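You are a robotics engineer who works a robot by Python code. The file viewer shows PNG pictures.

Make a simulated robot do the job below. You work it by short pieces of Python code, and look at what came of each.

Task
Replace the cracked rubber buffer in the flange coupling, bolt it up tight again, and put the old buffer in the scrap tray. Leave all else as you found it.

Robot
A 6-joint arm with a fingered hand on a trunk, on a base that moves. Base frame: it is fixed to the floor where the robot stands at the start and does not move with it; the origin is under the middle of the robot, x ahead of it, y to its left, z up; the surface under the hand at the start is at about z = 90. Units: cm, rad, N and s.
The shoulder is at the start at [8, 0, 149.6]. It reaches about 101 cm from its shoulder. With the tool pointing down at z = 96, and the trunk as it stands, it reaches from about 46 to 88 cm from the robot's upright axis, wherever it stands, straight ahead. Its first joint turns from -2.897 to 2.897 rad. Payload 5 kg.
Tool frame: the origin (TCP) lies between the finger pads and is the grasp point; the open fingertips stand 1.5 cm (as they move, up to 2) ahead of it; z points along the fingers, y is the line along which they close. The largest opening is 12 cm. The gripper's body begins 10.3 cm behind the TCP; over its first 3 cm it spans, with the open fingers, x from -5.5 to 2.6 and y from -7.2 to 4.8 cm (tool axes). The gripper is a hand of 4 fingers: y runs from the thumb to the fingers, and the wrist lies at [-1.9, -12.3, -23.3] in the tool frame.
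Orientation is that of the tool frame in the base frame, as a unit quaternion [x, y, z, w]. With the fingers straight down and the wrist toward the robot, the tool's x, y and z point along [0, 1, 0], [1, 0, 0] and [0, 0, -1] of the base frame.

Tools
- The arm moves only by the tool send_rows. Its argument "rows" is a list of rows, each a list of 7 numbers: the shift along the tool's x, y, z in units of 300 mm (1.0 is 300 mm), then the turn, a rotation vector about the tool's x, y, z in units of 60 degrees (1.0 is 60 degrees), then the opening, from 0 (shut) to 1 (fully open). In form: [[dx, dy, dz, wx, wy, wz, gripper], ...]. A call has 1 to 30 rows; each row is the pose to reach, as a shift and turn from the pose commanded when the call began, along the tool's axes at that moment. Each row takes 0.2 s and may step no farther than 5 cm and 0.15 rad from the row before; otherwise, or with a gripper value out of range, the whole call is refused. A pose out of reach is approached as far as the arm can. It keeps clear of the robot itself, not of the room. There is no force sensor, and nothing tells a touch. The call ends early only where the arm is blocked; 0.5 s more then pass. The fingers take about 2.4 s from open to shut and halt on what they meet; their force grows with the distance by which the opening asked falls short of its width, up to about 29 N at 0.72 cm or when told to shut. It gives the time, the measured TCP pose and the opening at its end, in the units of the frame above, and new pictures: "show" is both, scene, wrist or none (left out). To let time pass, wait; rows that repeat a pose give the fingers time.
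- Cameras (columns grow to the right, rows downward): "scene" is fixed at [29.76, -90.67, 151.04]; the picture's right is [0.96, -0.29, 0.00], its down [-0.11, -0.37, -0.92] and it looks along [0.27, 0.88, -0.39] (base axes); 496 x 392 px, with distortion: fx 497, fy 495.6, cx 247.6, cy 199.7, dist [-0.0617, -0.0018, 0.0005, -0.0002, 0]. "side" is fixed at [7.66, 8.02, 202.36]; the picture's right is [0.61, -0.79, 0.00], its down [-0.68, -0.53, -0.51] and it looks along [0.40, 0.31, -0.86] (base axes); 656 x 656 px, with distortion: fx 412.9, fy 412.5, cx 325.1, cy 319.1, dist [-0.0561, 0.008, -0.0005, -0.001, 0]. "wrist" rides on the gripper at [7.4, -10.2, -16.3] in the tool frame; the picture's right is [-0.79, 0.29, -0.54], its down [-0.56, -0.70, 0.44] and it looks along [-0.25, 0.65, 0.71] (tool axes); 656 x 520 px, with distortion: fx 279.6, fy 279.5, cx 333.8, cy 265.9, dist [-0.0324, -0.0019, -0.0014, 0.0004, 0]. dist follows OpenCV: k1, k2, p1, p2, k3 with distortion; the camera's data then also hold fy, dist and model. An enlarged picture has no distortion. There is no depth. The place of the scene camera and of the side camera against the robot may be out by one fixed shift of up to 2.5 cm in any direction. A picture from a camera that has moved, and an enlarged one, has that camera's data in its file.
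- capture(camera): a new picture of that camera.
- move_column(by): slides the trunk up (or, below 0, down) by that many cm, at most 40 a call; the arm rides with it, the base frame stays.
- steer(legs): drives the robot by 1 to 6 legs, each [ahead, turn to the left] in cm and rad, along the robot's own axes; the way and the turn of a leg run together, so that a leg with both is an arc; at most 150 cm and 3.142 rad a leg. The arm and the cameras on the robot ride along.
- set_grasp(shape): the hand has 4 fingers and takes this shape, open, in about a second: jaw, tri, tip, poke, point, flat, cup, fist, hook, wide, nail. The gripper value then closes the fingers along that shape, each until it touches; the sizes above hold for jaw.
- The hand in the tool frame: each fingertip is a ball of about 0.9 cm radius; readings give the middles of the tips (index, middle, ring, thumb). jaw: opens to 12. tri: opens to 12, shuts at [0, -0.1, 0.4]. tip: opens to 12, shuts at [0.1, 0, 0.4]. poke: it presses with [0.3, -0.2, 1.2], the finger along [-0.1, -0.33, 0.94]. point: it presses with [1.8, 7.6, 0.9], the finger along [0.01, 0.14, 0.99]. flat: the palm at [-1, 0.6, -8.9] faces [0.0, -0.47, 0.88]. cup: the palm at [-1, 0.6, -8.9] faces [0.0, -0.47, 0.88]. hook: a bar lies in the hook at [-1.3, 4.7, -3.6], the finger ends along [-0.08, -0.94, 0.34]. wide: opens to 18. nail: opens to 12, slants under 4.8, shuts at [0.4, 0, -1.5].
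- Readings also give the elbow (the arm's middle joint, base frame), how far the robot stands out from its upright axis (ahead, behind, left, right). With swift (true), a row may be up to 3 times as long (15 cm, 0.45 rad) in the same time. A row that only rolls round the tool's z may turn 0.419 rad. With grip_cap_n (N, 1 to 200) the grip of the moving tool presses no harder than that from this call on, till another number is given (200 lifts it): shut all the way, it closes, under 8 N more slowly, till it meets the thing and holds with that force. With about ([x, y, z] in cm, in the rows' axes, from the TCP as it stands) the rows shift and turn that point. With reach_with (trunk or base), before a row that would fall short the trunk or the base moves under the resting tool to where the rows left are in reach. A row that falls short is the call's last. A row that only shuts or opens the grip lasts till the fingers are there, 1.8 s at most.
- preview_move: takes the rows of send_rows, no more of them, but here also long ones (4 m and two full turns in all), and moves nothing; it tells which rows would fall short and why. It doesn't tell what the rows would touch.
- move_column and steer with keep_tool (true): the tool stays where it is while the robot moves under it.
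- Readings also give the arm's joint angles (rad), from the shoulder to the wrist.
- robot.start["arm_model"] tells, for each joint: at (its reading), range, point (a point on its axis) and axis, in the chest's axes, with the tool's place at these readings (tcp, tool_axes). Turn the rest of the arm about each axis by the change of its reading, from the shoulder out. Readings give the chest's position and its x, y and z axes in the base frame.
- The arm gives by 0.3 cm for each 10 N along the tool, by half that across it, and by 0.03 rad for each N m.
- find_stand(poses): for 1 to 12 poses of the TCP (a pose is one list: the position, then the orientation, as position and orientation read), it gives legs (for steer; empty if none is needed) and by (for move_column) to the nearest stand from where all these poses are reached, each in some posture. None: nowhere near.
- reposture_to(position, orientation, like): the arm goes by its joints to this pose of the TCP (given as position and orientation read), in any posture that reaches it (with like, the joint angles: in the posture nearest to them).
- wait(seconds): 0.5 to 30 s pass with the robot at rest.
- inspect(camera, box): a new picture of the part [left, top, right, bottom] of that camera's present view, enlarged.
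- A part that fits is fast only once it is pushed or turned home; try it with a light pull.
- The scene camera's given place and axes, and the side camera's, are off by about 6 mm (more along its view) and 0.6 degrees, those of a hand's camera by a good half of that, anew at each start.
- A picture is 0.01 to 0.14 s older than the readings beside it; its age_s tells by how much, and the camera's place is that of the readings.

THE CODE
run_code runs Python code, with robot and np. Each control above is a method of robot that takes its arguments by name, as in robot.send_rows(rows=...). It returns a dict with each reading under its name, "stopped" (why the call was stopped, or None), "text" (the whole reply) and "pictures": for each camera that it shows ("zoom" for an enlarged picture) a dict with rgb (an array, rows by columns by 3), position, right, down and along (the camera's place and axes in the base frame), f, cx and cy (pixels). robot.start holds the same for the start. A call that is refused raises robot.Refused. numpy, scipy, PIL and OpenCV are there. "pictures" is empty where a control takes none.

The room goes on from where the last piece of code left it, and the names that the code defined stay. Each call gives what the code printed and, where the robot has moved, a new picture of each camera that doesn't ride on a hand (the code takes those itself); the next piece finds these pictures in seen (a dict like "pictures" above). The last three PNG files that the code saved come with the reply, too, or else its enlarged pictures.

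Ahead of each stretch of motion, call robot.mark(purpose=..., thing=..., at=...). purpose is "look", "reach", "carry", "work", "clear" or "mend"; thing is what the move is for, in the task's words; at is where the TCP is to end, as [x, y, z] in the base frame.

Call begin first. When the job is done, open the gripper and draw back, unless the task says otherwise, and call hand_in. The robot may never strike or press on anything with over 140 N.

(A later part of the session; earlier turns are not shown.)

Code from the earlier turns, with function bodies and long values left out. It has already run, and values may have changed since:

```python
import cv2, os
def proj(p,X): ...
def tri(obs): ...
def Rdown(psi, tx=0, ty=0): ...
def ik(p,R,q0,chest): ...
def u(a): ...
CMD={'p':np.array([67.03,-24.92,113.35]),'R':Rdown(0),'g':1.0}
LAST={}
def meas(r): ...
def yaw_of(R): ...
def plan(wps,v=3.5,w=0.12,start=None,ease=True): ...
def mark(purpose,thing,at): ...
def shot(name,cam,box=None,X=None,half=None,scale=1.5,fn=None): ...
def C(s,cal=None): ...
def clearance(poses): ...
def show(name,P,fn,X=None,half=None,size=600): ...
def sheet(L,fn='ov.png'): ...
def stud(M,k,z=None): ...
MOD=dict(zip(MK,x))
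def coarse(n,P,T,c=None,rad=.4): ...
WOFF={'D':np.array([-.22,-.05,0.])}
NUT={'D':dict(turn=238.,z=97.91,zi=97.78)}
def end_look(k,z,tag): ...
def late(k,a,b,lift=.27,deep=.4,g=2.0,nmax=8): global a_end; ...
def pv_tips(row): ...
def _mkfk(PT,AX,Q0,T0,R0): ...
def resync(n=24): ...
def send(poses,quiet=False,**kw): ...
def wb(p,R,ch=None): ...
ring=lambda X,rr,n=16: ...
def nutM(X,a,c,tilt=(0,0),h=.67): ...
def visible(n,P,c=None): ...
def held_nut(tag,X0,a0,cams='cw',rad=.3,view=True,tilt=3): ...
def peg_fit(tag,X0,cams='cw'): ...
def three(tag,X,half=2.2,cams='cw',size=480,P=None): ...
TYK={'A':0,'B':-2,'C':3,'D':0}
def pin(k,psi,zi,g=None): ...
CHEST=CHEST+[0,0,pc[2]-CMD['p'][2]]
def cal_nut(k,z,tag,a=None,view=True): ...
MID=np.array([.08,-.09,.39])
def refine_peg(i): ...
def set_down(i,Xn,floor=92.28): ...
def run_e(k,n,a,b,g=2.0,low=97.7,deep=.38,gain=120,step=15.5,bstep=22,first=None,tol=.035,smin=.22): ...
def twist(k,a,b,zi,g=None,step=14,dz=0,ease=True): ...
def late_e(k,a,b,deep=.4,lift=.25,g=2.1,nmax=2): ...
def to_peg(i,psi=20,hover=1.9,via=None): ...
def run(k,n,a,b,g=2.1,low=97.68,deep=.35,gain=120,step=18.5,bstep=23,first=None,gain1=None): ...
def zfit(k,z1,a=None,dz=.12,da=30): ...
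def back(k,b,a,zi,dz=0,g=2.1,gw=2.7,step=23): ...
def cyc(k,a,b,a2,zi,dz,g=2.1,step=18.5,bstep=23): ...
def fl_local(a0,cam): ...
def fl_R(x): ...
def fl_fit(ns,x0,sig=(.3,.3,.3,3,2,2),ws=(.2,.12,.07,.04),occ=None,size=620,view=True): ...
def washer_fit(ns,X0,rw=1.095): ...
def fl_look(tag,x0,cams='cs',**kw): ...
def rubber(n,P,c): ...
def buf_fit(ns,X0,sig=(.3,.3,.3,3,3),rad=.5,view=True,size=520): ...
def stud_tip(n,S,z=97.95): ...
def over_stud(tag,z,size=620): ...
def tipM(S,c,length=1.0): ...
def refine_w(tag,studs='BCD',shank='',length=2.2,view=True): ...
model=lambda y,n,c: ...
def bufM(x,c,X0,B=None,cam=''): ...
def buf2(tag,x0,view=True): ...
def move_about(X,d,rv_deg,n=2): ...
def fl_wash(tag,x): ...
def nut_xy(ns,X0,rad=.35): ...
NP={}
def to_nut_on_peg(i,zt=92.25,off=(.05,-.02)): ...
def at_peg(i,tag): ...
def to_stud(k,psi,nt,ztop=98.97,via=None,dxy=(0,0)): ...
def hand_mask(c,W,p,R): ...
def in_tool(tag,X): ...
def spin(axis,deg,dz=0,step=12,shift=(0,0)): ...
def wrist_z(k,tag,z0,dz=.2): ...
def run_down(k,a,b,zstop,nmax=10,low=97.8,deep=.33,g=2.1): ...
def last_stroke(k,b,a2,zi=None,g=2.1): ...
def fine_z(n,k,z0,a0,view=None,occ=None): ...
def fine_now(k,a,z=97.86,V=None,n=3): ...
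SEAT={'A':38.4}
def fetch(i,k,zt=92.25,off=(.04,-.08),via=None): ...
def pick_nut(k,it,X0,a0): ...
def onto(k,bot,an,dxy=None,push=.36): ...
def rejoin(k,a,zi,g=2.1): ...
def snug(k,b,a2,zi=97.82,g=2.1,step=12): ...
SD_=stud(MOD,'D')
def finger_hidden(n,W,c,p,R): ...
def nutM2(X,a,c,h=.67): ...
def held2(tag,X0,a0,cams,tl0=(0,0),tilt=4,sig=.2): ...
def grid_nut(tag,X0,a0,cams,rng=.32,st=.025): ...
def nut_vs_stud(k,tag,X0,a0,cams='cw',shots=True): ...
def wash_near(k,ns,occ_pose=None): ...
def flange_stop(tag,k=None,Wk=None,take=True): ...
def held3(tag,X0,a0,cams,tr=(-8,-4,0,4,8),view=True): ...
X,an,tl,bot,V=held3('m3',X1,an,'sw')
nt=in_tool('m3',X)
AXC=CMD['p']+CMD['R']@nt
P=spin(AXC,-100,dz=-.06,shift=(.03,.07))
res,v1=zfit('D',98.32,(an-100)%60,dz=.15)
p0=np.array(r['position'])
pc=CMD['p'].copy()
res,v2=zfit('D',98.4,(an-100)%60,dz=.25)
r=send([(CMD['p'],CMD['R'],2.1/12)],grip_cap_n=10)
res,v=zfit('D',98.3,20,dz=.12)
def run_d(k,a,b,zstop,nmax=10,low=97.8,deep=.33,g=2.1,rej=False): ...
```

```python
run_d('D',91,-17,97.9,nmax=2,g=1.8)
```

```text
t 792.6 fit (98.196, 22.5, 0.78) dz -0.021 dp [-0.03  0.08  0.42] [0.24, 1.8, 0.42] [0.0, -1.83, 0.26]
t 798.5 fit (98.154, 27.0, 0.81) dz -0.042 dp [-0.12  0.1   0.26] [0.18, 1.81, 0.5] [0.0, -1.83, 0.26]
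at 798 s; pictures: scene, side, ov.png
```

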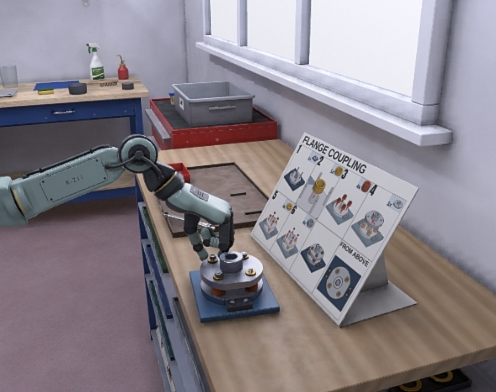

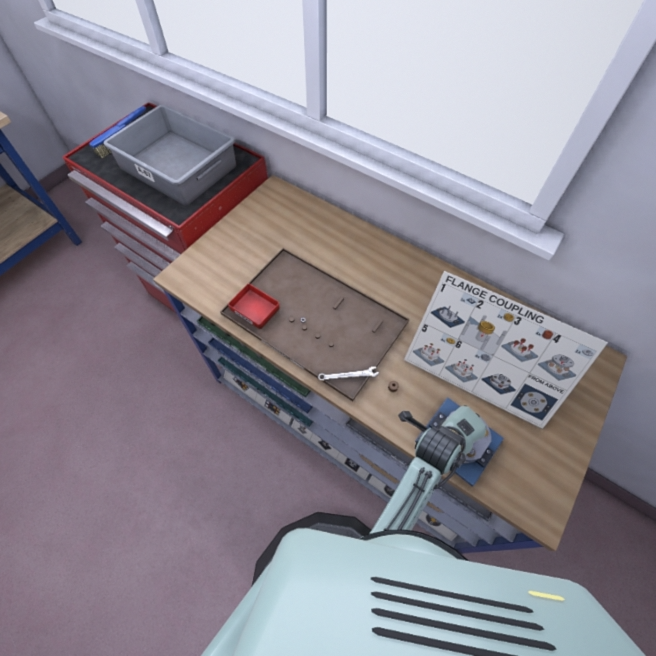

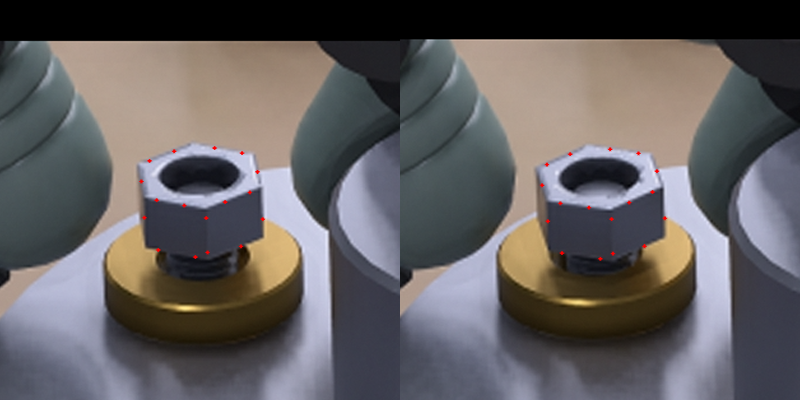

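```python
V=three('hh',np.array([51.3,-2,99.3]),half=3.2,cams='cw',size=700);sheet(V)
```

```text
at 798 s; pictures: ov.png
```

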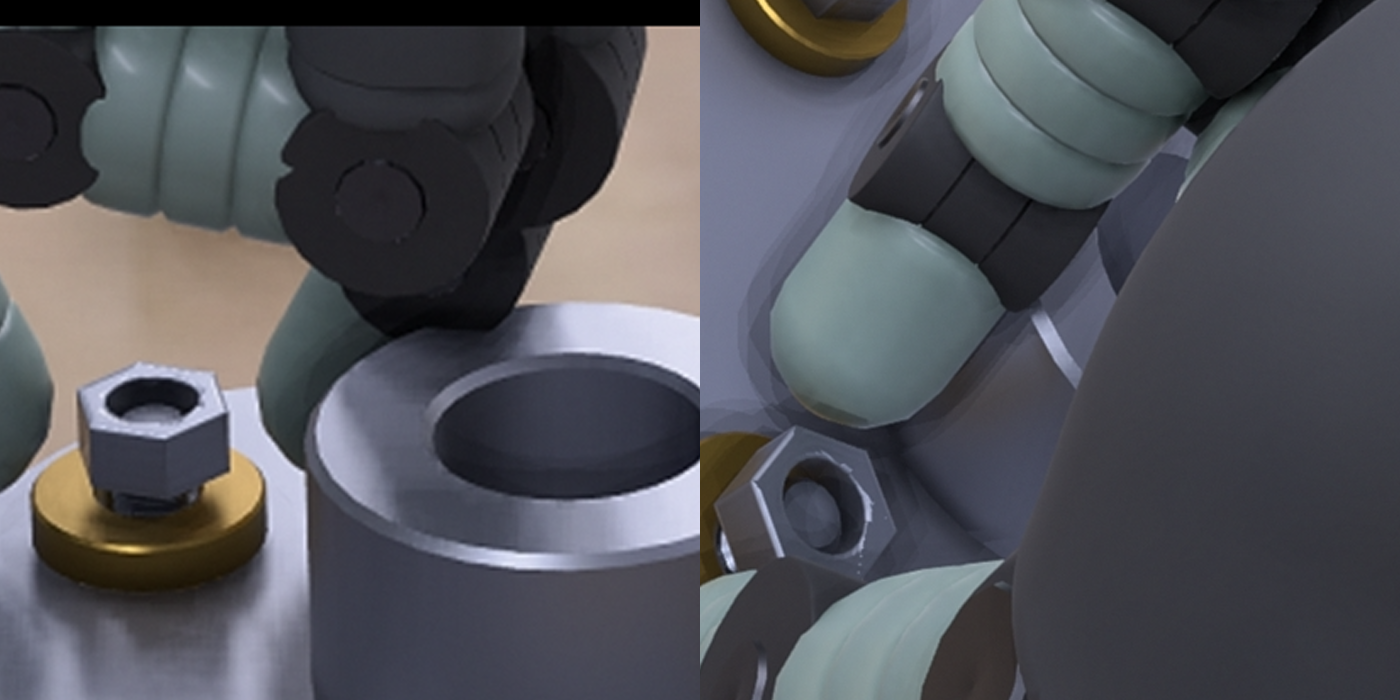

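```python
def pinT(k,psi,zi,tx,ty,g=0):
    R=Rdown(psi,tx=tx,ty=ty);return (np.r_[stud(MOD,k)[:2],zi]-WOFF[k]-R@MID,R,g/12)
for k in 'DB':
  for tx in(-2.5,-5,-7):
    for ty in (-3,0,3):
        q=np.array(LAST['r']['joint angles']);o=[]
        for psi in range(-10,115,5):
            p_,R_,_=pinT(k,psi,97.85,tx,ty);q,e=ik(p_,R_,q,CHEST)
            if psi>=90:o.append((psi,round(q[4],2),round(float(e),3)))
        print(k,tx,ty,o)
print([j['range'] for j in robot.start['arm_model']['joints']] if isinstance(robot.start['arm_model'],dict) and 'joints' in robot.start['arm_model'] else robot.start['arm_model'])
```

```text
D -2.5 -3 [(90, np.float64(0.72), 0.0), (95, np.float64(0.71), 0.0), (100, np.float64(0.7), 0.0), (105, np.float64(0.69), 0.036), (110, np.float64(0.67), 0.082)]
D -2.5 0 [(90, np.float64(0.71), 0.0), (95, np.float64(0.7), 0.0), (100, np.float64(0.69), 0.015), (105, np.float64(0.67), 0.062), (110, np.float64(0.65), 0.107)]
D -2.5 3 [(90, np.float64(0.7), 0.0), (95, np.float64(0.69), 0.0), (100, np.float64(0.68), 0.042), (105, np.float64(0.66), 0.088), (110, np.float64(0.64), 0.132)]
D -5 -3 [(90, np.float64(0.76), 0.0), (95, np.float64(0.75), 0.0), (100, np.float64(0.74), 0.0), (105, np.float64(0.72), 0.045), (110, np.float64(0.71), 0.094)]
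D -5 0 [(90, np.float64(0.75), 0.0), (95, np.float64(0.74), 0.0), (100, np.float64(0.73), 0.022), (105, np.float64(0.71), 0.07), (110, np.float64(0.69), 0.117)]
D -5 3 [(90, np.float64(0.74), 0.0), (95, np.float64(0.73), 0.0), (100, np.float64(0.72), 0.047), (105, np.float64(0.7), 0.094), (110, np.float64(0.67), 0.141)]
D -7 -3 [(90, np.float64(0.79), 0.0), (95, np.float64(0.78), 0.0), (100, np.float64(0.77), 0.002), (105, np.float64(0.75), 0.053), (110, np.float64(0.73), 0.103)]
D -7 0 [(90, np.float64(0.78), 0.0), (95, np.float64(0.77), 0.0), (100, np.float64(0.76), 0.027), (105, np.float64(0.74), 0.077), (110, np.float64(0.72), 0.125)]
D -7 3 [(90, np.float64(0.77), 0.0), (95, np.float64(0.76), 0.001), (100, np.float64(0.75), 0.051), (105, np.float64(0.73), 0.099), (110, np.float64(0.7), 0.147)]
B -2.5 -3 [(90, np.float64(0.69), 0.0), (95, np.float64(0.68), 0.0), (100, np.float64(0.66), 0.0), (105, np.float64(0.64), 0.0), (110, np.float64(0.61), 0.036)]
B -2.5 0 [(90, np.float64(0.68), 0.0), (95, np.float64(0.66), 0.0), (100, np.float64(0.64), 0.0), (105, np.float64(0.61), 0.012), (110, np.float64(0.59), 0.049)]
B -2.5 3 [(90, np.float64(0.66), 0.0), (95, np.float64(0.64), 0.0), (100, np.float64(0.62), 0.0), (105, np.float64(0.59), 0.025), (110, np.float64(0.56), 0.057)]
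B -5 -3 [(90, np.float64(0.73), 0.0), (95, np.float64(0.71), 0.0), (100, np.float64(0.69), 0.0), (105, np.float64(0.67), 0.003), (110, np.float64(0.64), 0.042)]
B -5 0 [(90, np.float64(0.71), 0.0), (95, np.float64(0.69), 0.0), (100, np.float64(0.67), 0.0), (105, np.float64(0.64), 0.016), (110, np.float64(0.61), 0.052)]
B -5 3 [(90, np.float64(0.7), 0.0), (95, np.float64(0.68), 0.0), (100, np.float64(0.65), 0.0), (105, np.float64(0.62), 0.026), (110, np.float64(0.59), 0.057)]
B -7 -3 [(90, np.float64(0.76), 0.0), (95, np.float64(0.74), 0.0), (100, np.float64(0.72), 0.0), (105, np.float64(0.69), 0.007), (110, np.float64(0.66), 0.046)]
B -7 0 [(90, np.float64(0.74), 0.0), (95, np.float64(0.72), 0.0), (100, np.float64(0.7), 0.0), (105, np.float64(0.67), 0.019), (110, np.float64(0.63), 0.053)]
B -7 3 [(90, np.float64(0.73), 0.0), (95, np.float64(0.71), 0.0), (100, np.float64(0.68), 0.0), (105, np.float64(0.65), 0.026), (110, np.float64(0.61), 0.054)]
{'at': [0.5222, 0.57718, 0.0, 1.69733, 0.30683, -1.69018, -0.39322], 'range': [[-2.86234, 2.86234], [-1.15192, 2.16421], [0.0, 0.0], [0.03491, 2.56563], [-2.86234, 2.86234], [-2.00713, 2.00713], [-3.00197, 3.00197]], 'point': [[7.98, 0.01, 10.51], [7.99, 0.01, 0.01], [13.76, -3.31, -10.23], [30.05, -12.69, -31.99], [39.41, -18.07, -27.91], [54.68, -26.86, -12.95], [58.9, -26.86, -18.54]], 'axis': [[0.0001, -0.0001, -1.0], [-0.4988, -0.8667, 0.0], [0.0, 0.0, 0.0], [-0.4988, -0.8667, 0.0], [0.6608, -0.3802, 0.6471], [-0.306, -0.9238, -0.2303], [0.6018, -0.0003, -0.7986]], 'slides': [False, False, False, False, False, False, False], 'tcp': [66.98, -24.92, -36.25], 'tool_axes': [[0.0, 1.0, -0.0004], [1.0, 0.0, 0.0], [0.0, -0.0004, -1.0]]}
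at 798 s; pictures: none, as the robot has not moved
```

```python
TYK['D']=-4
print(wb(*pin('D',100,97.85)[:2]))
run_d('D',100,-8,97.9,nmax=2,g=2.05,rej=True)
```

```text
-1.99
t 805.3 fit (98.11, 33.0, 0.81) dz -0.044 dp [0.03 0.03 0.09] [0.05, 1.88, 0.46] [0.0, -2.15, 0.38]
t 811.2 fit (98.07, 39.0, 0.8) dz -0.040 dp [-0.07  0.08  0.05] [0.06, 2.02, 0.28] [0.0, -2.15, 0.38]
at 811 s; pictures: scene, side, ov.png
```

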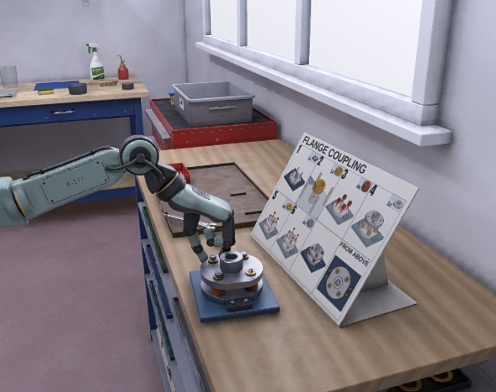

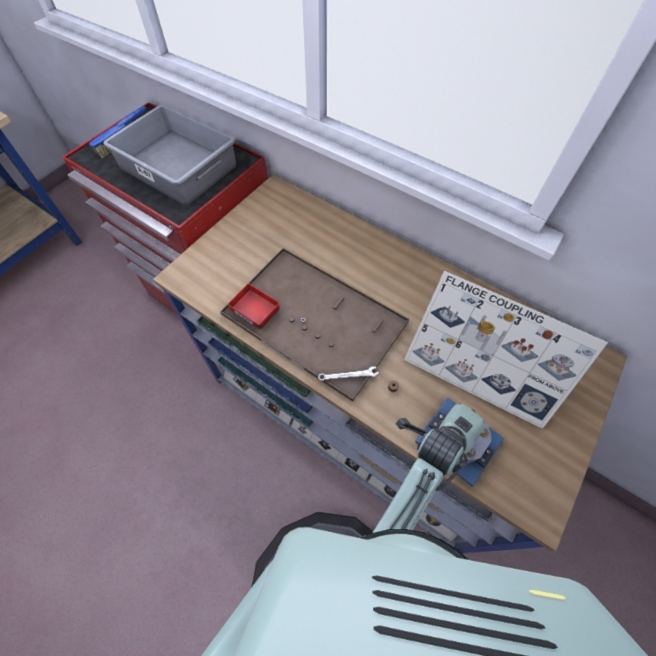

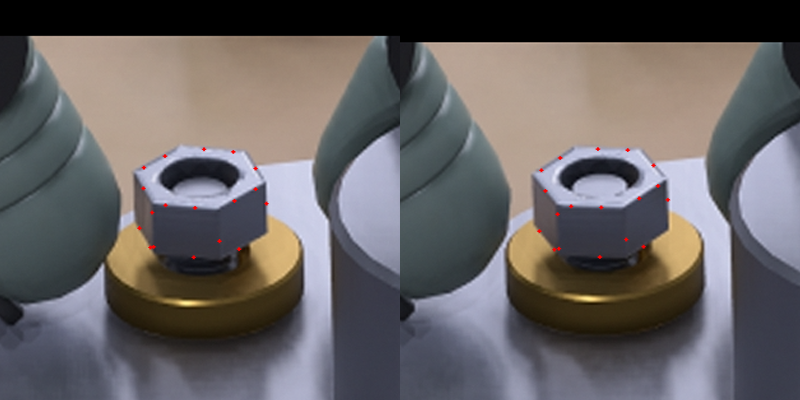

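```python
run_d('D',100,-8,97.89,nmax=5,g=2.05,low=97.81)
```

```text
t 817.4 fit (98.029, 42.0, 0.8) dz -0.041 dp [-0.03  0.07  0.03] [0.1, 1.91, 0.48] [0.01, -1.96, 0.29]
t 823.5 fit (97.988, 39.0, 0.74) dz -0.041 dp [-0.04  0.04  0.01] [0.13, 1.97, 0.47] [-0.05, -2.06, 0.3]
t 829.5 fit (97.945, 33.0, 0.73) dz -0.043 dp [-0.04  0.05  0.03] [0.13, 1.97, 0.47] [-0.05, -2.06, 0.3]
t 835.6 fit (97.904, 30.0, 0.73) dz -0.041 dp [ 0.   -0.09 -0.02] [0.08, 1.9, 0.51] [-0.01, -2.02, 0.45]
t 842.1 fit (97.86, 36.0, 0.7) dz -0.044 dp [-0.04 -0.1  -0.02] [0.08, 1.9, 0.51] [-0.01, -2.02, 0.38]
at 842 s; pictures: scene, side, ov.png
```

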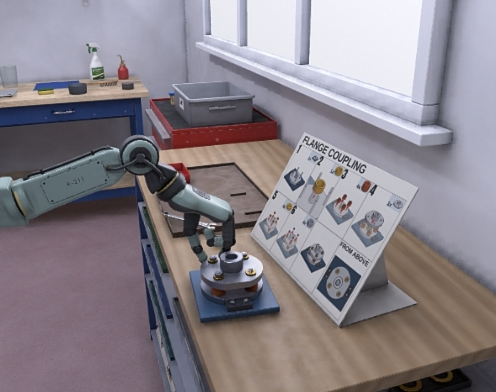

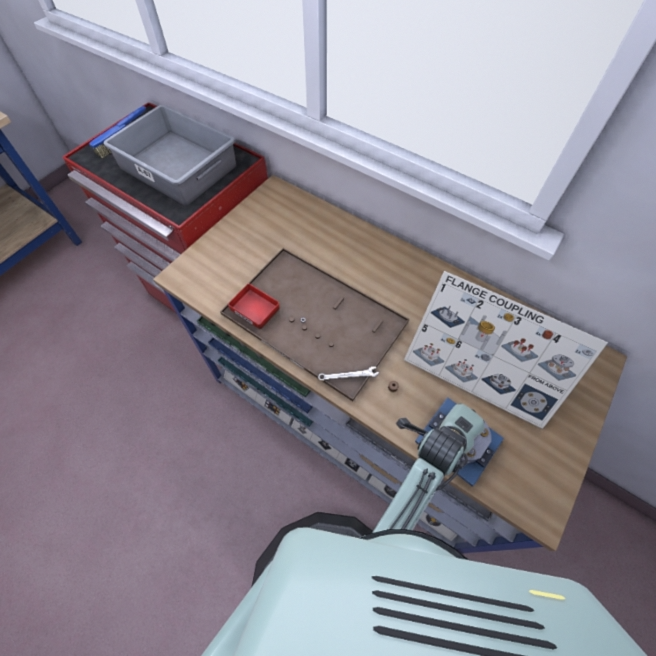

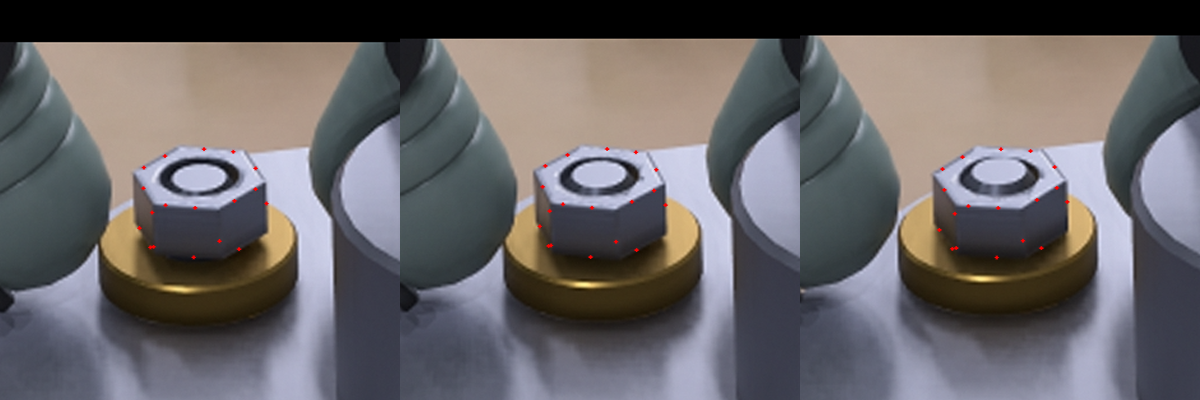

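```python
k='D';g=2.05;zi=97.81
P=twist(k,-8,100,NUT[k]['zi'],g,step=23)+[pin(k,100,zi,0)]+twist(k,100,-12,zi,0,step=14)
mark('work','nut D of the flange coupling',P[-1][0])
r=send(P);print(r['fingertips'][0],r['fingertips'][3])
r=send([pin(k,-12,zi,g)])
res,v=zfit(k,97.84,dz=.08);print(res);V=[]
z,a=fine_now(k,res[1],V=V);print(z,a);sheet([cv2.resize(v,(380,380)),V[-1]])
```

```text
t 847.0 p [50.07 -0.3  98.62] dp [0.088 0.117 0.412] drot(deg,base) [-0.1  -0.44 -0.02] yaw -11.8 grip 0.27 STOP: None
[0.35, 0.32, 0.31] [-0.18, -0.57, 0.21]
t 848.3 p [49.96 -0.24 98.17] dp [-0.022  0.177 -0.038] drot(deg,base) [0.04 0.12 0.05] yaw -11.8 grip 2.1 STOP: None
(97.833, 58.5, 0.7)
D fine [97.859 97.859 97.859] angle [59.8 59.7 59.8] turn above old tight 17
97.85906666666666 59.8
at 848 s; pictures: scene, side, ov.png
```

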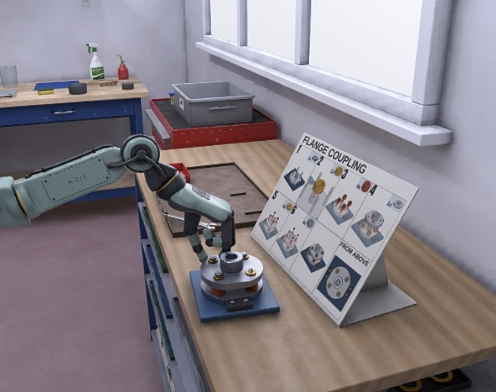

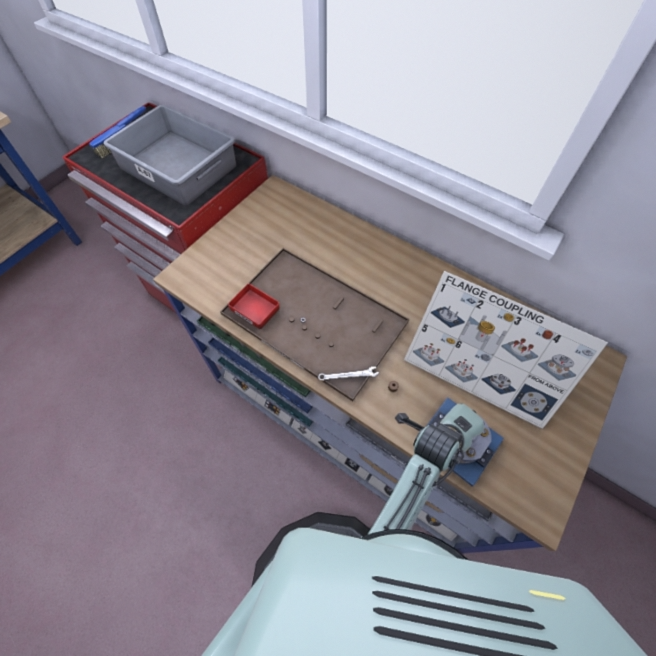

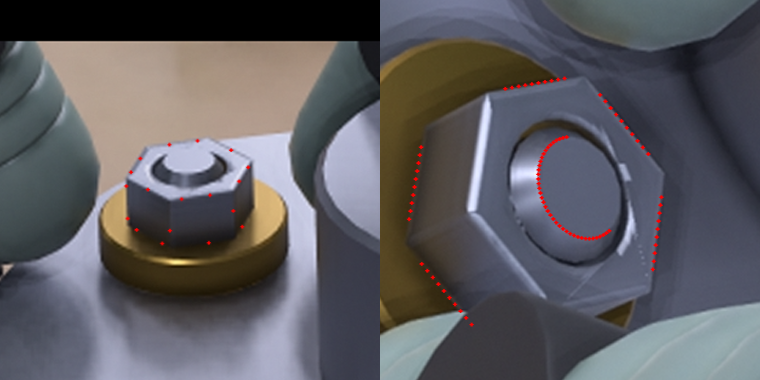

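```python
k='D';g=2.05;zi=97.8
P=twist(k,-12,30,97.81,g,step=20,dz=-.01)+[pin(k,30,zi,0)]+twist(k,30,0,zi,0,step=9)
mark('work','nut D of the flange coupling',P[-1][0])
r=send(P);print(r['fingertips'][0],r['fingertips'][3])
r=send([pin(k,0,zi,g)])
res,v=zfit(k,97.84,dz=.08);print(res);V=[]
z,a=fine_now(k,res[1],V=V);print(z,a);sheet([cv2.resize(v,(380,380)),V[-1]])
```

```text
t 851.5 p [49.97 -0.4  98.51] dp [-0.024  0.003  0.312] drot(deg,base) [-0.22 -0.42 -0.08] yaw 0.1 grip 0.3 STOP: None
[0.24, 0.52, 0.25] [-0.11, -0.61, 0.15]
t 852.8 p [50.   -0.34 98.3 ] dp [0.006 0.063 0.102] drot(deg,base) [-0.22  0.07 -0.01] yaw 0.2 grip 2.16 STOP: None
(97.834, 0.0, 0.68)
D fine [97.865 97.864 97.86 ] angle [0.4 0.4 0.4] turn above old tight 28
97.86283333333334 0.4
at 853 s; pictures: scene, side, ov.png
```

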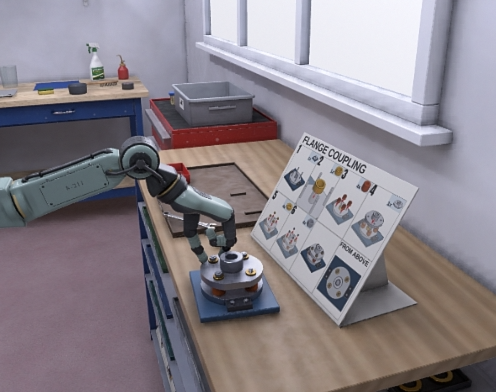

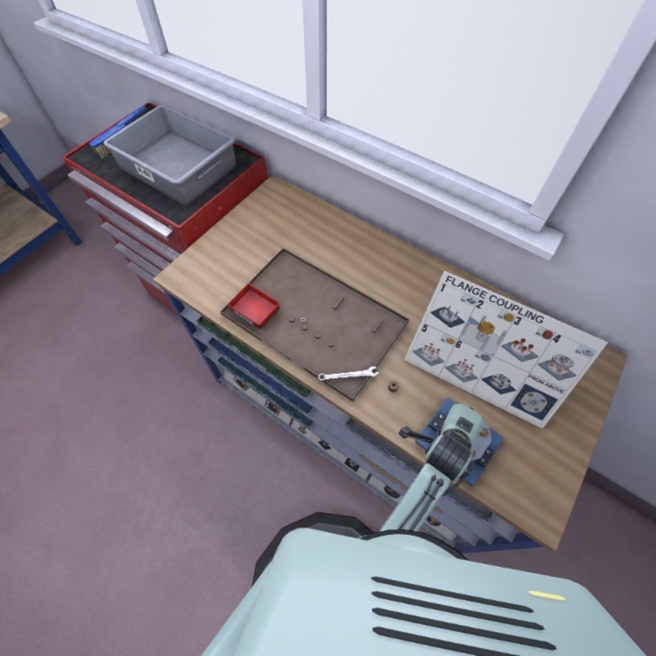

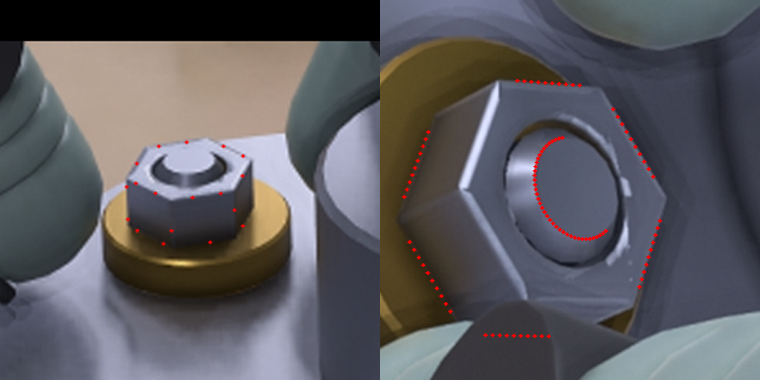

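```python
SEAT['D']=60.2
print(NP[3] if 'NP' in globals() else None)
NB=np.array([56.80,52.97,91.19])
for z in(92.5,91,90,89.3): print(z,wb(np.r_[NB[:2],z],Rdown(5)))
ps=CMD['p'].copy()
P=plan([(ps+[0,0,1.6],None,2.1),(ps+[.3,4,4.0],Rdown(2),3.5)],v=[1.3,2.5],w=.14);clearance(P)
mark('clear','nut D of the flange coupling',P[-1][0])
r=send(P)
mark('reach','nut B of the flange coupling',NB+[0,0,3])
r=robot.set_grasp(shape='nail');LAST['r']=r;CMD['g']=1;print(r['text'])
```

```text
(array([56.8  , 52.969, 91.19 ]), np.float64(35.20317784741067))
92.5 -0.937
91 X0.004
90 X0.007
89.3 X0.023
clear wrist/hand/cam [36.25  11.517 32.109] ik err 0.0 q end [-0.04  -0.154  0.     2.146 -0.003 -1.347  0.004]
t 854.3 p [ 50.22   3.58 102.27] dp [-0.074 -0.017  0.072] drot(deg,base) [-0.09  0.24  0.11] yaw 2.1 grip 3.33 STOP: None
time_s: 855.2
position: [50.23, 3.57, 102.25]
orientation: [0.693, 0.721, -0.001, -0.003]
grip_width: 10.96
shape: nail
fingertips: [[0.01, 6.89, 0.3], [-1.19, -0.41, -5.47], [-3.23, -0.82, -6.49], [-0.03, -6.89, 0.28]]
joint angles: [-0.04, -0.157, 0.0, 2.149, 0.0, -1.349, 0.002]
elbow: [5.38, -0.01, 115.2]
trunk travel left (down, up): [-83.9, 0.1]
robot x, y, heading: [-0.51, 0.21, -0.007]
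stands out: [58.2, 29.6, 33.8, 33.8]
chest position: [-0.07, 0.07, 155.96]
chest axes: [[1.0, 0.0, -0.0001], [0.0, 1.0, 0.0], [0.0001, 0.0, 1.0]]
at 855 s; pictures: scene, side
```

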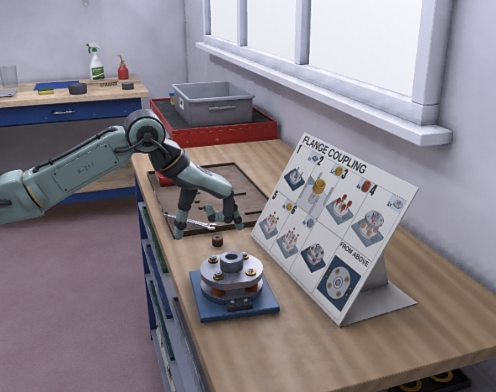

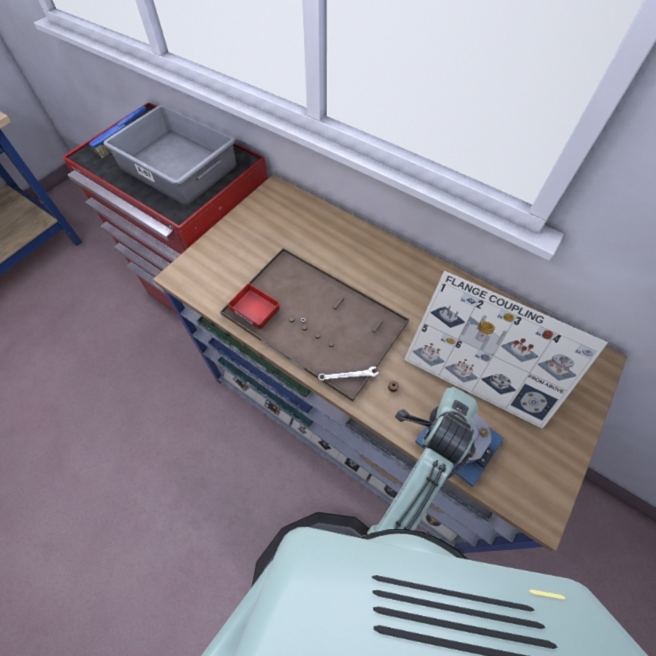

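```python
Rn=Rdown(5.2);tg=np.r_[NB[:2],96.8]-Rn@np.array([.35,0,0])
P=plan([((52.5,22,102),Rdown(3.5),6),(tg+[-.5,-5,1.6],Rn,2.3),(tg,Rn,2.3)],v=[4.4,4.4,3],w=.14);clearance(P);print(len(P))
mark('reach','nut B of the flange coupling',tg-[0,0,5])
r=send(P,grip_cap_n=5);print(r['fingertips'])
r=robot.move_column(by=-4.5);LAST['r']=r;print(r['text'])
```

```text
clear wrist/hand/cam [30.391  8.107 31.653] ik err 0.0 q end [-0.931  0.662  0.     0.842 -0.527 -1.1    0.987]
16
t 859.0 p [56.62 52.73 96.89] dp [-0.212  0.109  0.09 ] drot(deg,base) [-0.16 -0.01 -0.26] yaw 4.9 grip 2.39 STOP: None
[[0.4, 2.08, -1.53], [-1.16, -0.36, -5.63], [-3.15, -0.78, -6.57], [0.31, -2.14, -1.72]]
time_s: 860.1
position: [56.78, 52.6, 92.47]
orientation: [0.676, 0.737, 0.0, 0.001]
grip_width: 2.35
shape: nail
fingertips: [[0.4, 2.08, -1.53], [-1.05, -0.39, -5.53], [-3.34, -0.72, -6.54], [0.31, -2.14, -1.72]]
joint angles: [-0.935, 0.661, 0.0, 0.843, -0.529, -1.105, 0.993]
elbow: [24.79, 22.64, 121.93]
trunk travel left (down, up): [-79.4, 4.6]
robot x, y, heading: [-0.51, 0.21, -0.007]
stands out: [63.8, 29.6, 60.7, 33.8]
chest position: [-0.0, 0.01, 151.57]
chest axes: [[1.0, 0.0, 0.0001], [0.0, 1.0, 0.0], [-0.0001, 0.0, 1.0]]
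at 860 s; pictures: scene, side
```

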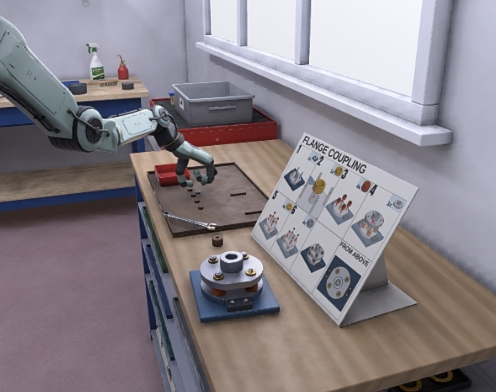

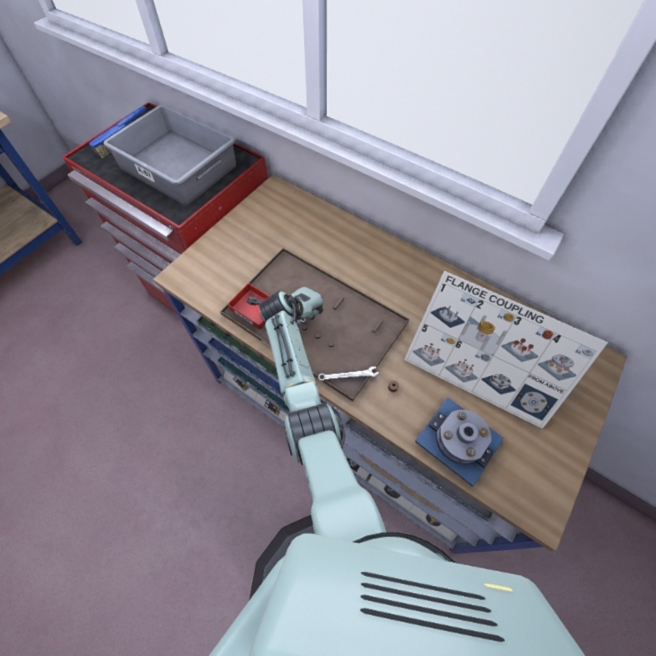

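```python
p_,R_=resync();CMD.update(p=p_,R=R_);CHEST=np.array([0,0,151.5]);print(CHEST)
V=three('n1',NB+[0,0,1.3],half=4.2,cams='csw',size=600);sheet(V)
```

```text
cmd [56.75  52.654 92.375] rms 0.027 rot vs old CMD [-0.01 -0.02  0.02] tips [[0.4, 2.1, -1.49], [0.29, -2.2, -1.7]]
[  0.    0.  151.5]
at 860 s; pictures: scene, side, ov.png
```

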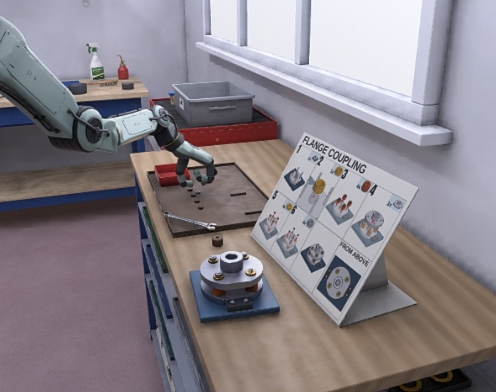

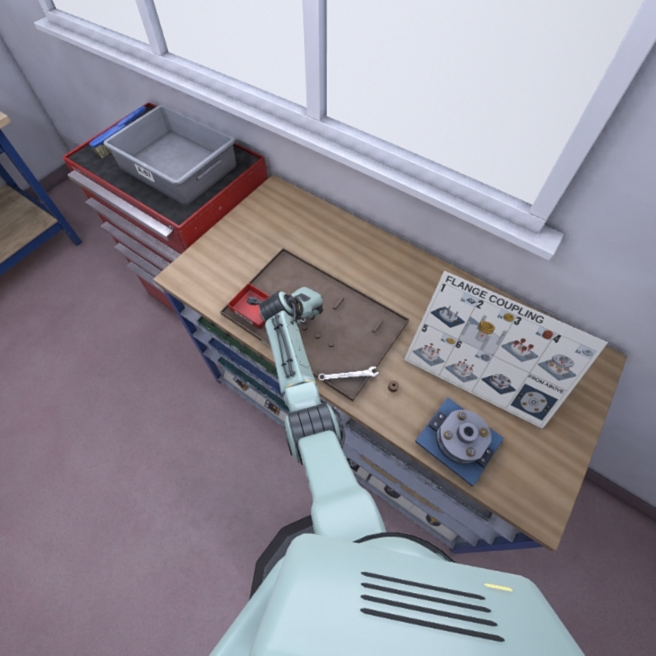

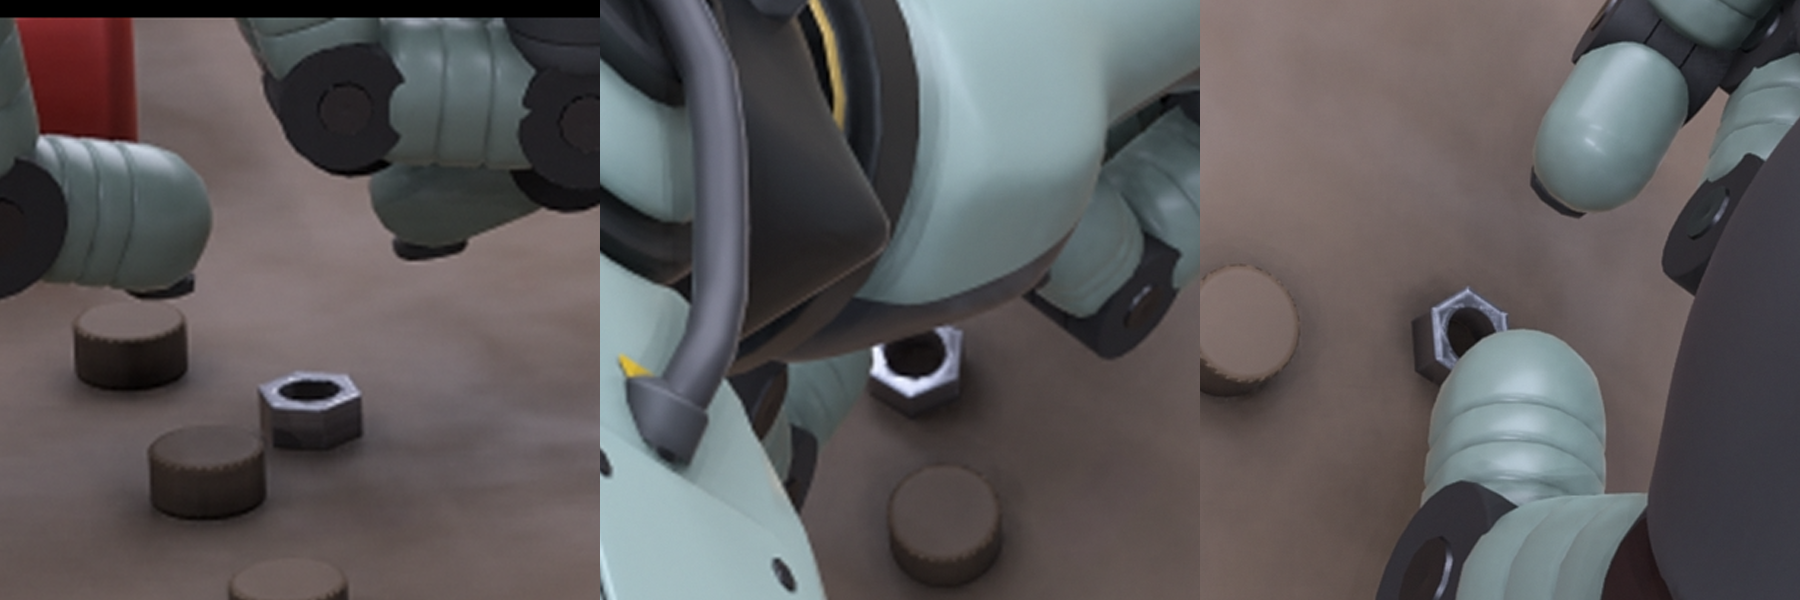

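```python
p,R=meas(LAST['r']);ft=np.array(LAST['r']['fingertips'])
def balls(n,p,R,ft,r_=.9):
    c=C(n);out=[]
    for t in ft[[0,3]]:
        X=p+R@t;a=X-c['position'];a/=np.linalg.norm(a);e1=np.cross(a,[0,0,1]);e1/=np.linalg.norm(e1);e2=np.cross(a,e1)
        out+=[X+r_*(np.cos(h)*e1+np.sin(h)*e2) for h in np.linspace(0,2*np.pi,30)]
    return np.array(out)
V=[]
for n in('cn1','sn1','wn1'):
    P=np.r_[balls(n,p,R,ft),nutM(NB,35.2,C(n))[0][::2]];V.append(show(n,P,None,X=NB+[0,0,1.3],half=3.6,size=620))
sheet(V);print(R.T@(NB-p))
```

```text
[0.369 0.05  1.28 ]
at 860 s; pictures: ov.png
```

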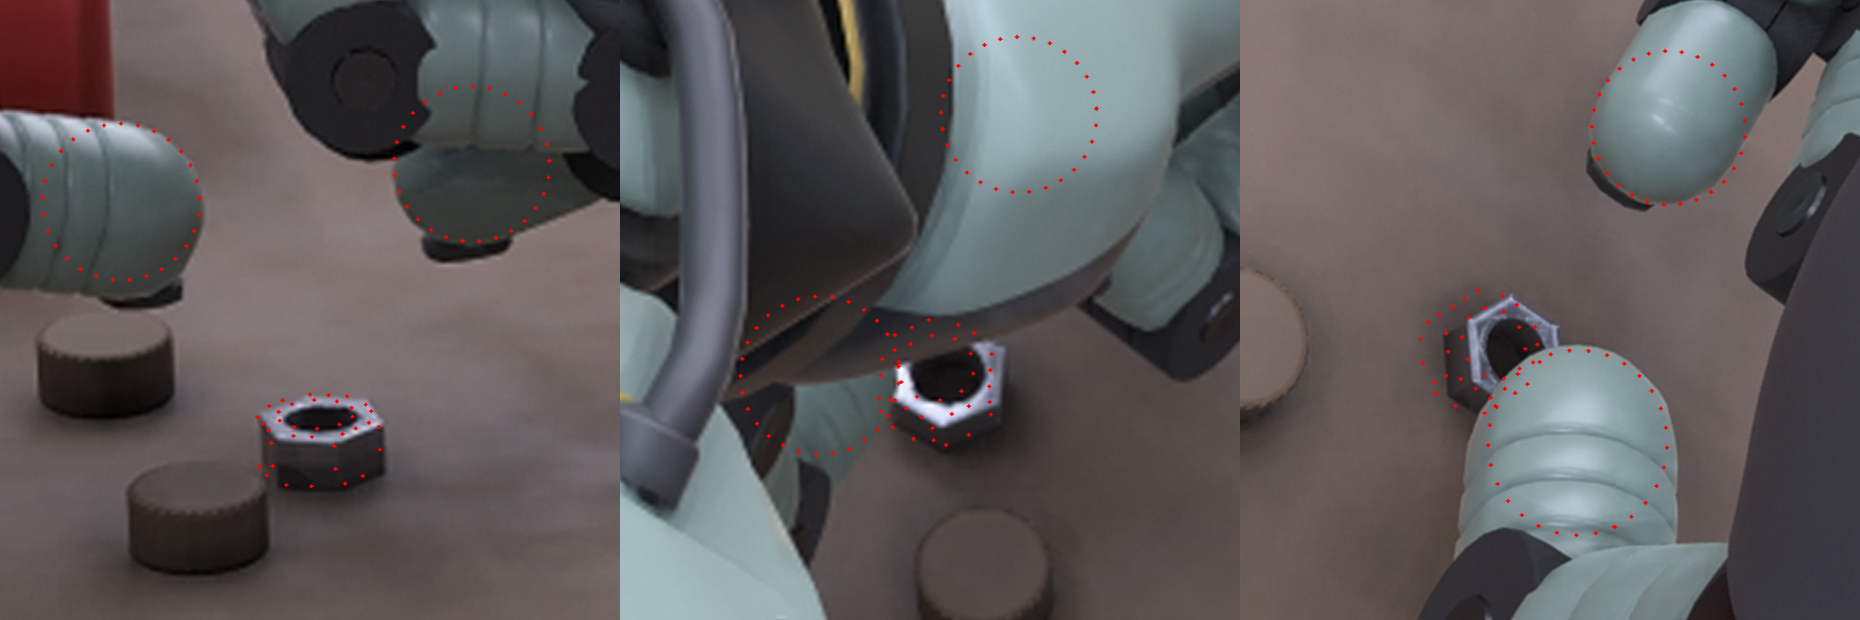

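```python
def balls_hidden(n,P,p,R,ft):
    c=C(n);h=np.zeros(len(P),bool)
    for t in ft[[0,3]]:
        for s in np.linspace(0,3,7):
            X=p+R@(t+[0,np.sign(t[1])*s,0]);d=P-c['position'];L=np.linalg.norm(d,axis=1);d=d/L[:,None];v=X-c['position'];al=d@v
            h|=(np.linalg.norm(v-al[:,None]*d,axis=1)<1.05)&(al<L)
    return h
out={}
for n in('cn1','wn1','sn1'):
    c=C(n);P,T=nutM(NB+[0,-.25,0],35.2,c);m=~balls_hidden(n,P,p,R,ft)
    if n=='sn1': m&=(P-NB)@np.array([.68,.53,.51])<.1
    d,sc=coarse(n,P[m],T[m],rad=.35);out[n]=(c,*proj(c,NB+[0,-.25,0]+d)[0]);print(n,d.round(2),sc)
for pair in(('cn1','wn1'),('cn1','sn1'),('sn1','wn1'),('cn1','sn1','wn1')):
    Y=tri([out[n] for n in pair]);print(pair,Y,(R.T@(Y[0]-p)).round(2))
Y=tri([out[n] for n in('cn1','sn1','wn1')])[0]
sheet([show(n,nutM(Y,35.2,C(n))[0][::2],None,X=Y-[0,0,.3],half=1.6,size=500) for n in('cn1','sn1','wn1')])
```

```text
cn1 [0.01 0.01 0.04] 0.89
wn1 [ 0.05 -0.04  0.06] 0.89
sn1 [0.02 0.07 0.03] 0.79
('cn1', 'wn1') (array([56.818, 52.687, 91.266]), [0.01, 0.01]) [0.08 0.04 1.2 ]
('cn1', 'sn1') (array([56.824, 52.802, 91.21 ]), [0.0, 0.0]) [0.2  0.06 1.26]
('sn1', 'wn1') (array([56.749, 52.73 , 91.392]), [0.01, 0.01]) [ 0.13 -0.02  1.08]
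('cn1', 'sn1', 'wn1') (array([56.805, 52.726, 91.277]), [0.03, 0.05, 0.04]) [0.13 0.03 1.19]
at 860 s; pictures: ov.png
```

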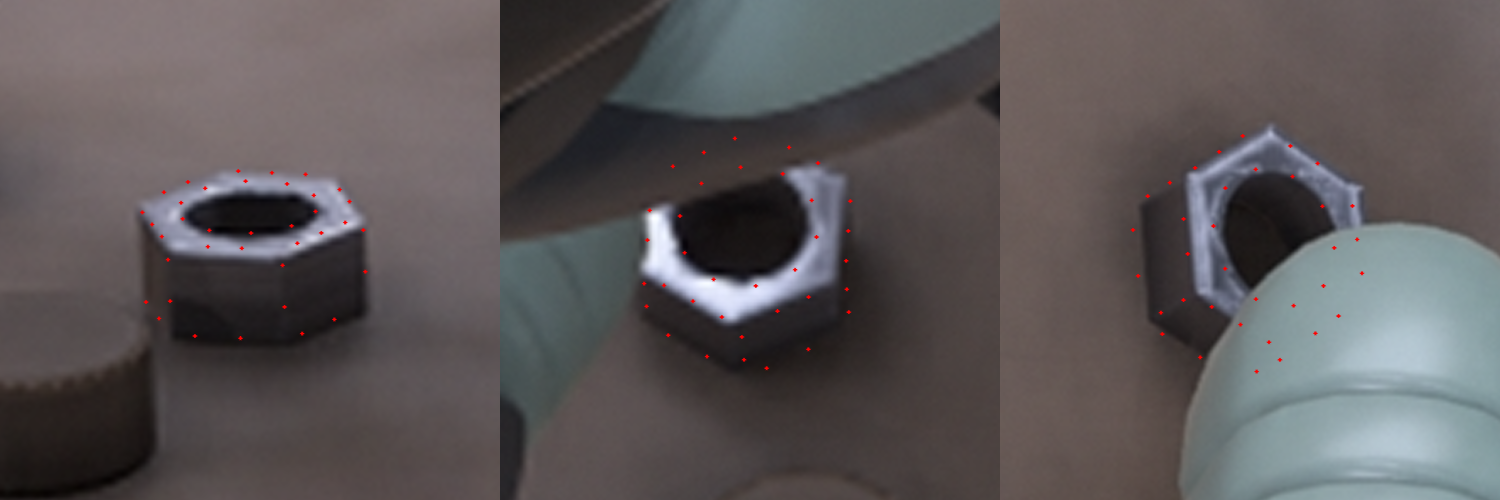

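```python
ps=CMD['p'].copy();R_=CMD['R'];d=R_@np.array([-.27,.06,2.45])
mark('reach','nut B of the flange coupling',ps+d)
P=[(ps+d*f,R_,CMD['g']) for f in([.6,.6,.35],[1,1,.7],[1,1,.92],[1,1,1])]+[(ps+d,R_,0)]
r=send(P,grip_cap_n=5);print(r['fingertips'])
NB=Y.copy()
V=three('n2',NB+[0,0,.2],half=2.5,cams='cw',size=700);sheet(V)
```

```text
t 862.1 p [56.79 52.53 89.97] dp [-0.045  0.14   0.045] drot(deg,base) [ 0.09 -0.06 -0.27] yaw 4.9 grip 0.99 STOP: None
[[0.49, 1.18, -1.52], [-1.05, -0.39, -5.53], [-3.34, -0.72, -6.54], [0.32, -1.68, -1.57]]
at 862 s; pictures: scene, side, ov.png
```

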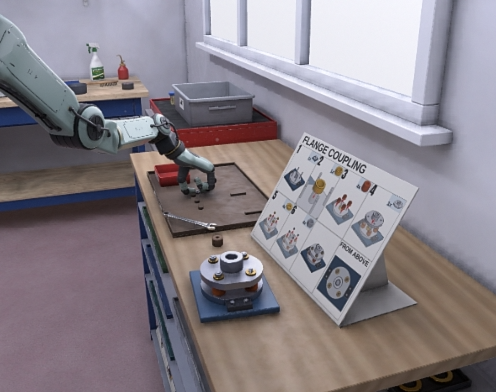

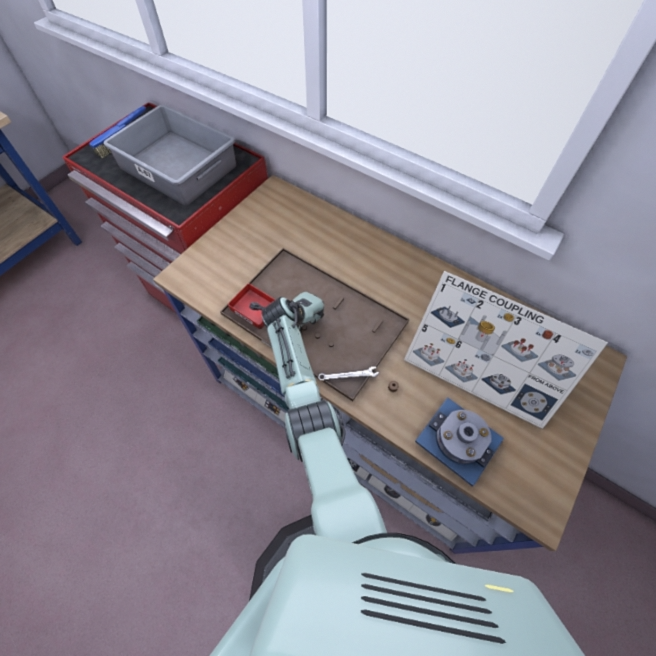

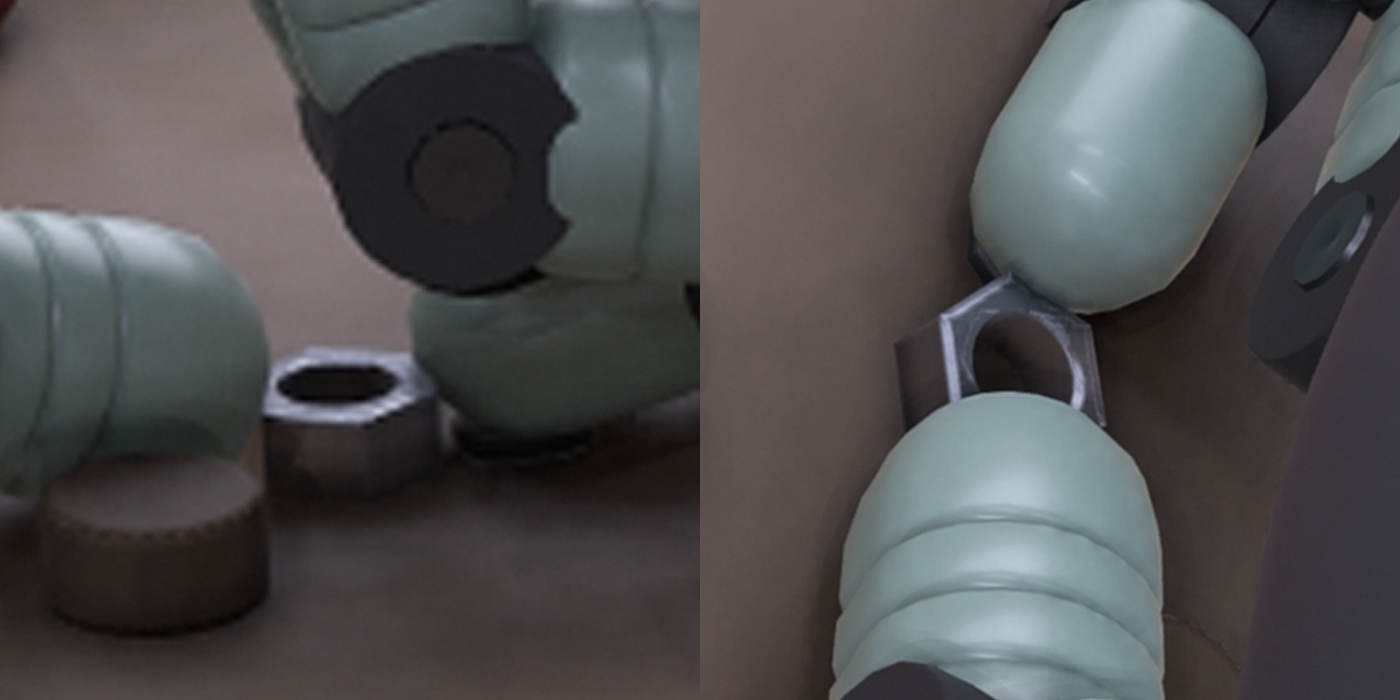

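```python
ps=CMD['p'].copy();R_=CMD['R']
mark('carry','nut B of the flange coupling',ps+[0,0,1.9])
r=send([(ps+[0,0,z],R_,0) for z in(.35,1.1,1.9)],grip_cap_n=5);print(r['fingertips'])
V=three('n3',NB+[0,0,1.4],half=2.5,cams='cw',size=700);sheet(V)
```

```text
t 863.3 p [56.77 52.36 91.86] dp [-0.065 -0.03   0.035] drot(deg,base) [ 0.01  0.02 -0.27] yaw 4.9 grip 0.55 STOP: None
[[0.52, 1.12, -1.34], [-1.13, -0.42, -6.69], [-3.35, -0.7, -7.42], [0.19, -1.53, -1.63]]
at 863 s; pictures: scene, side, ov.png
```

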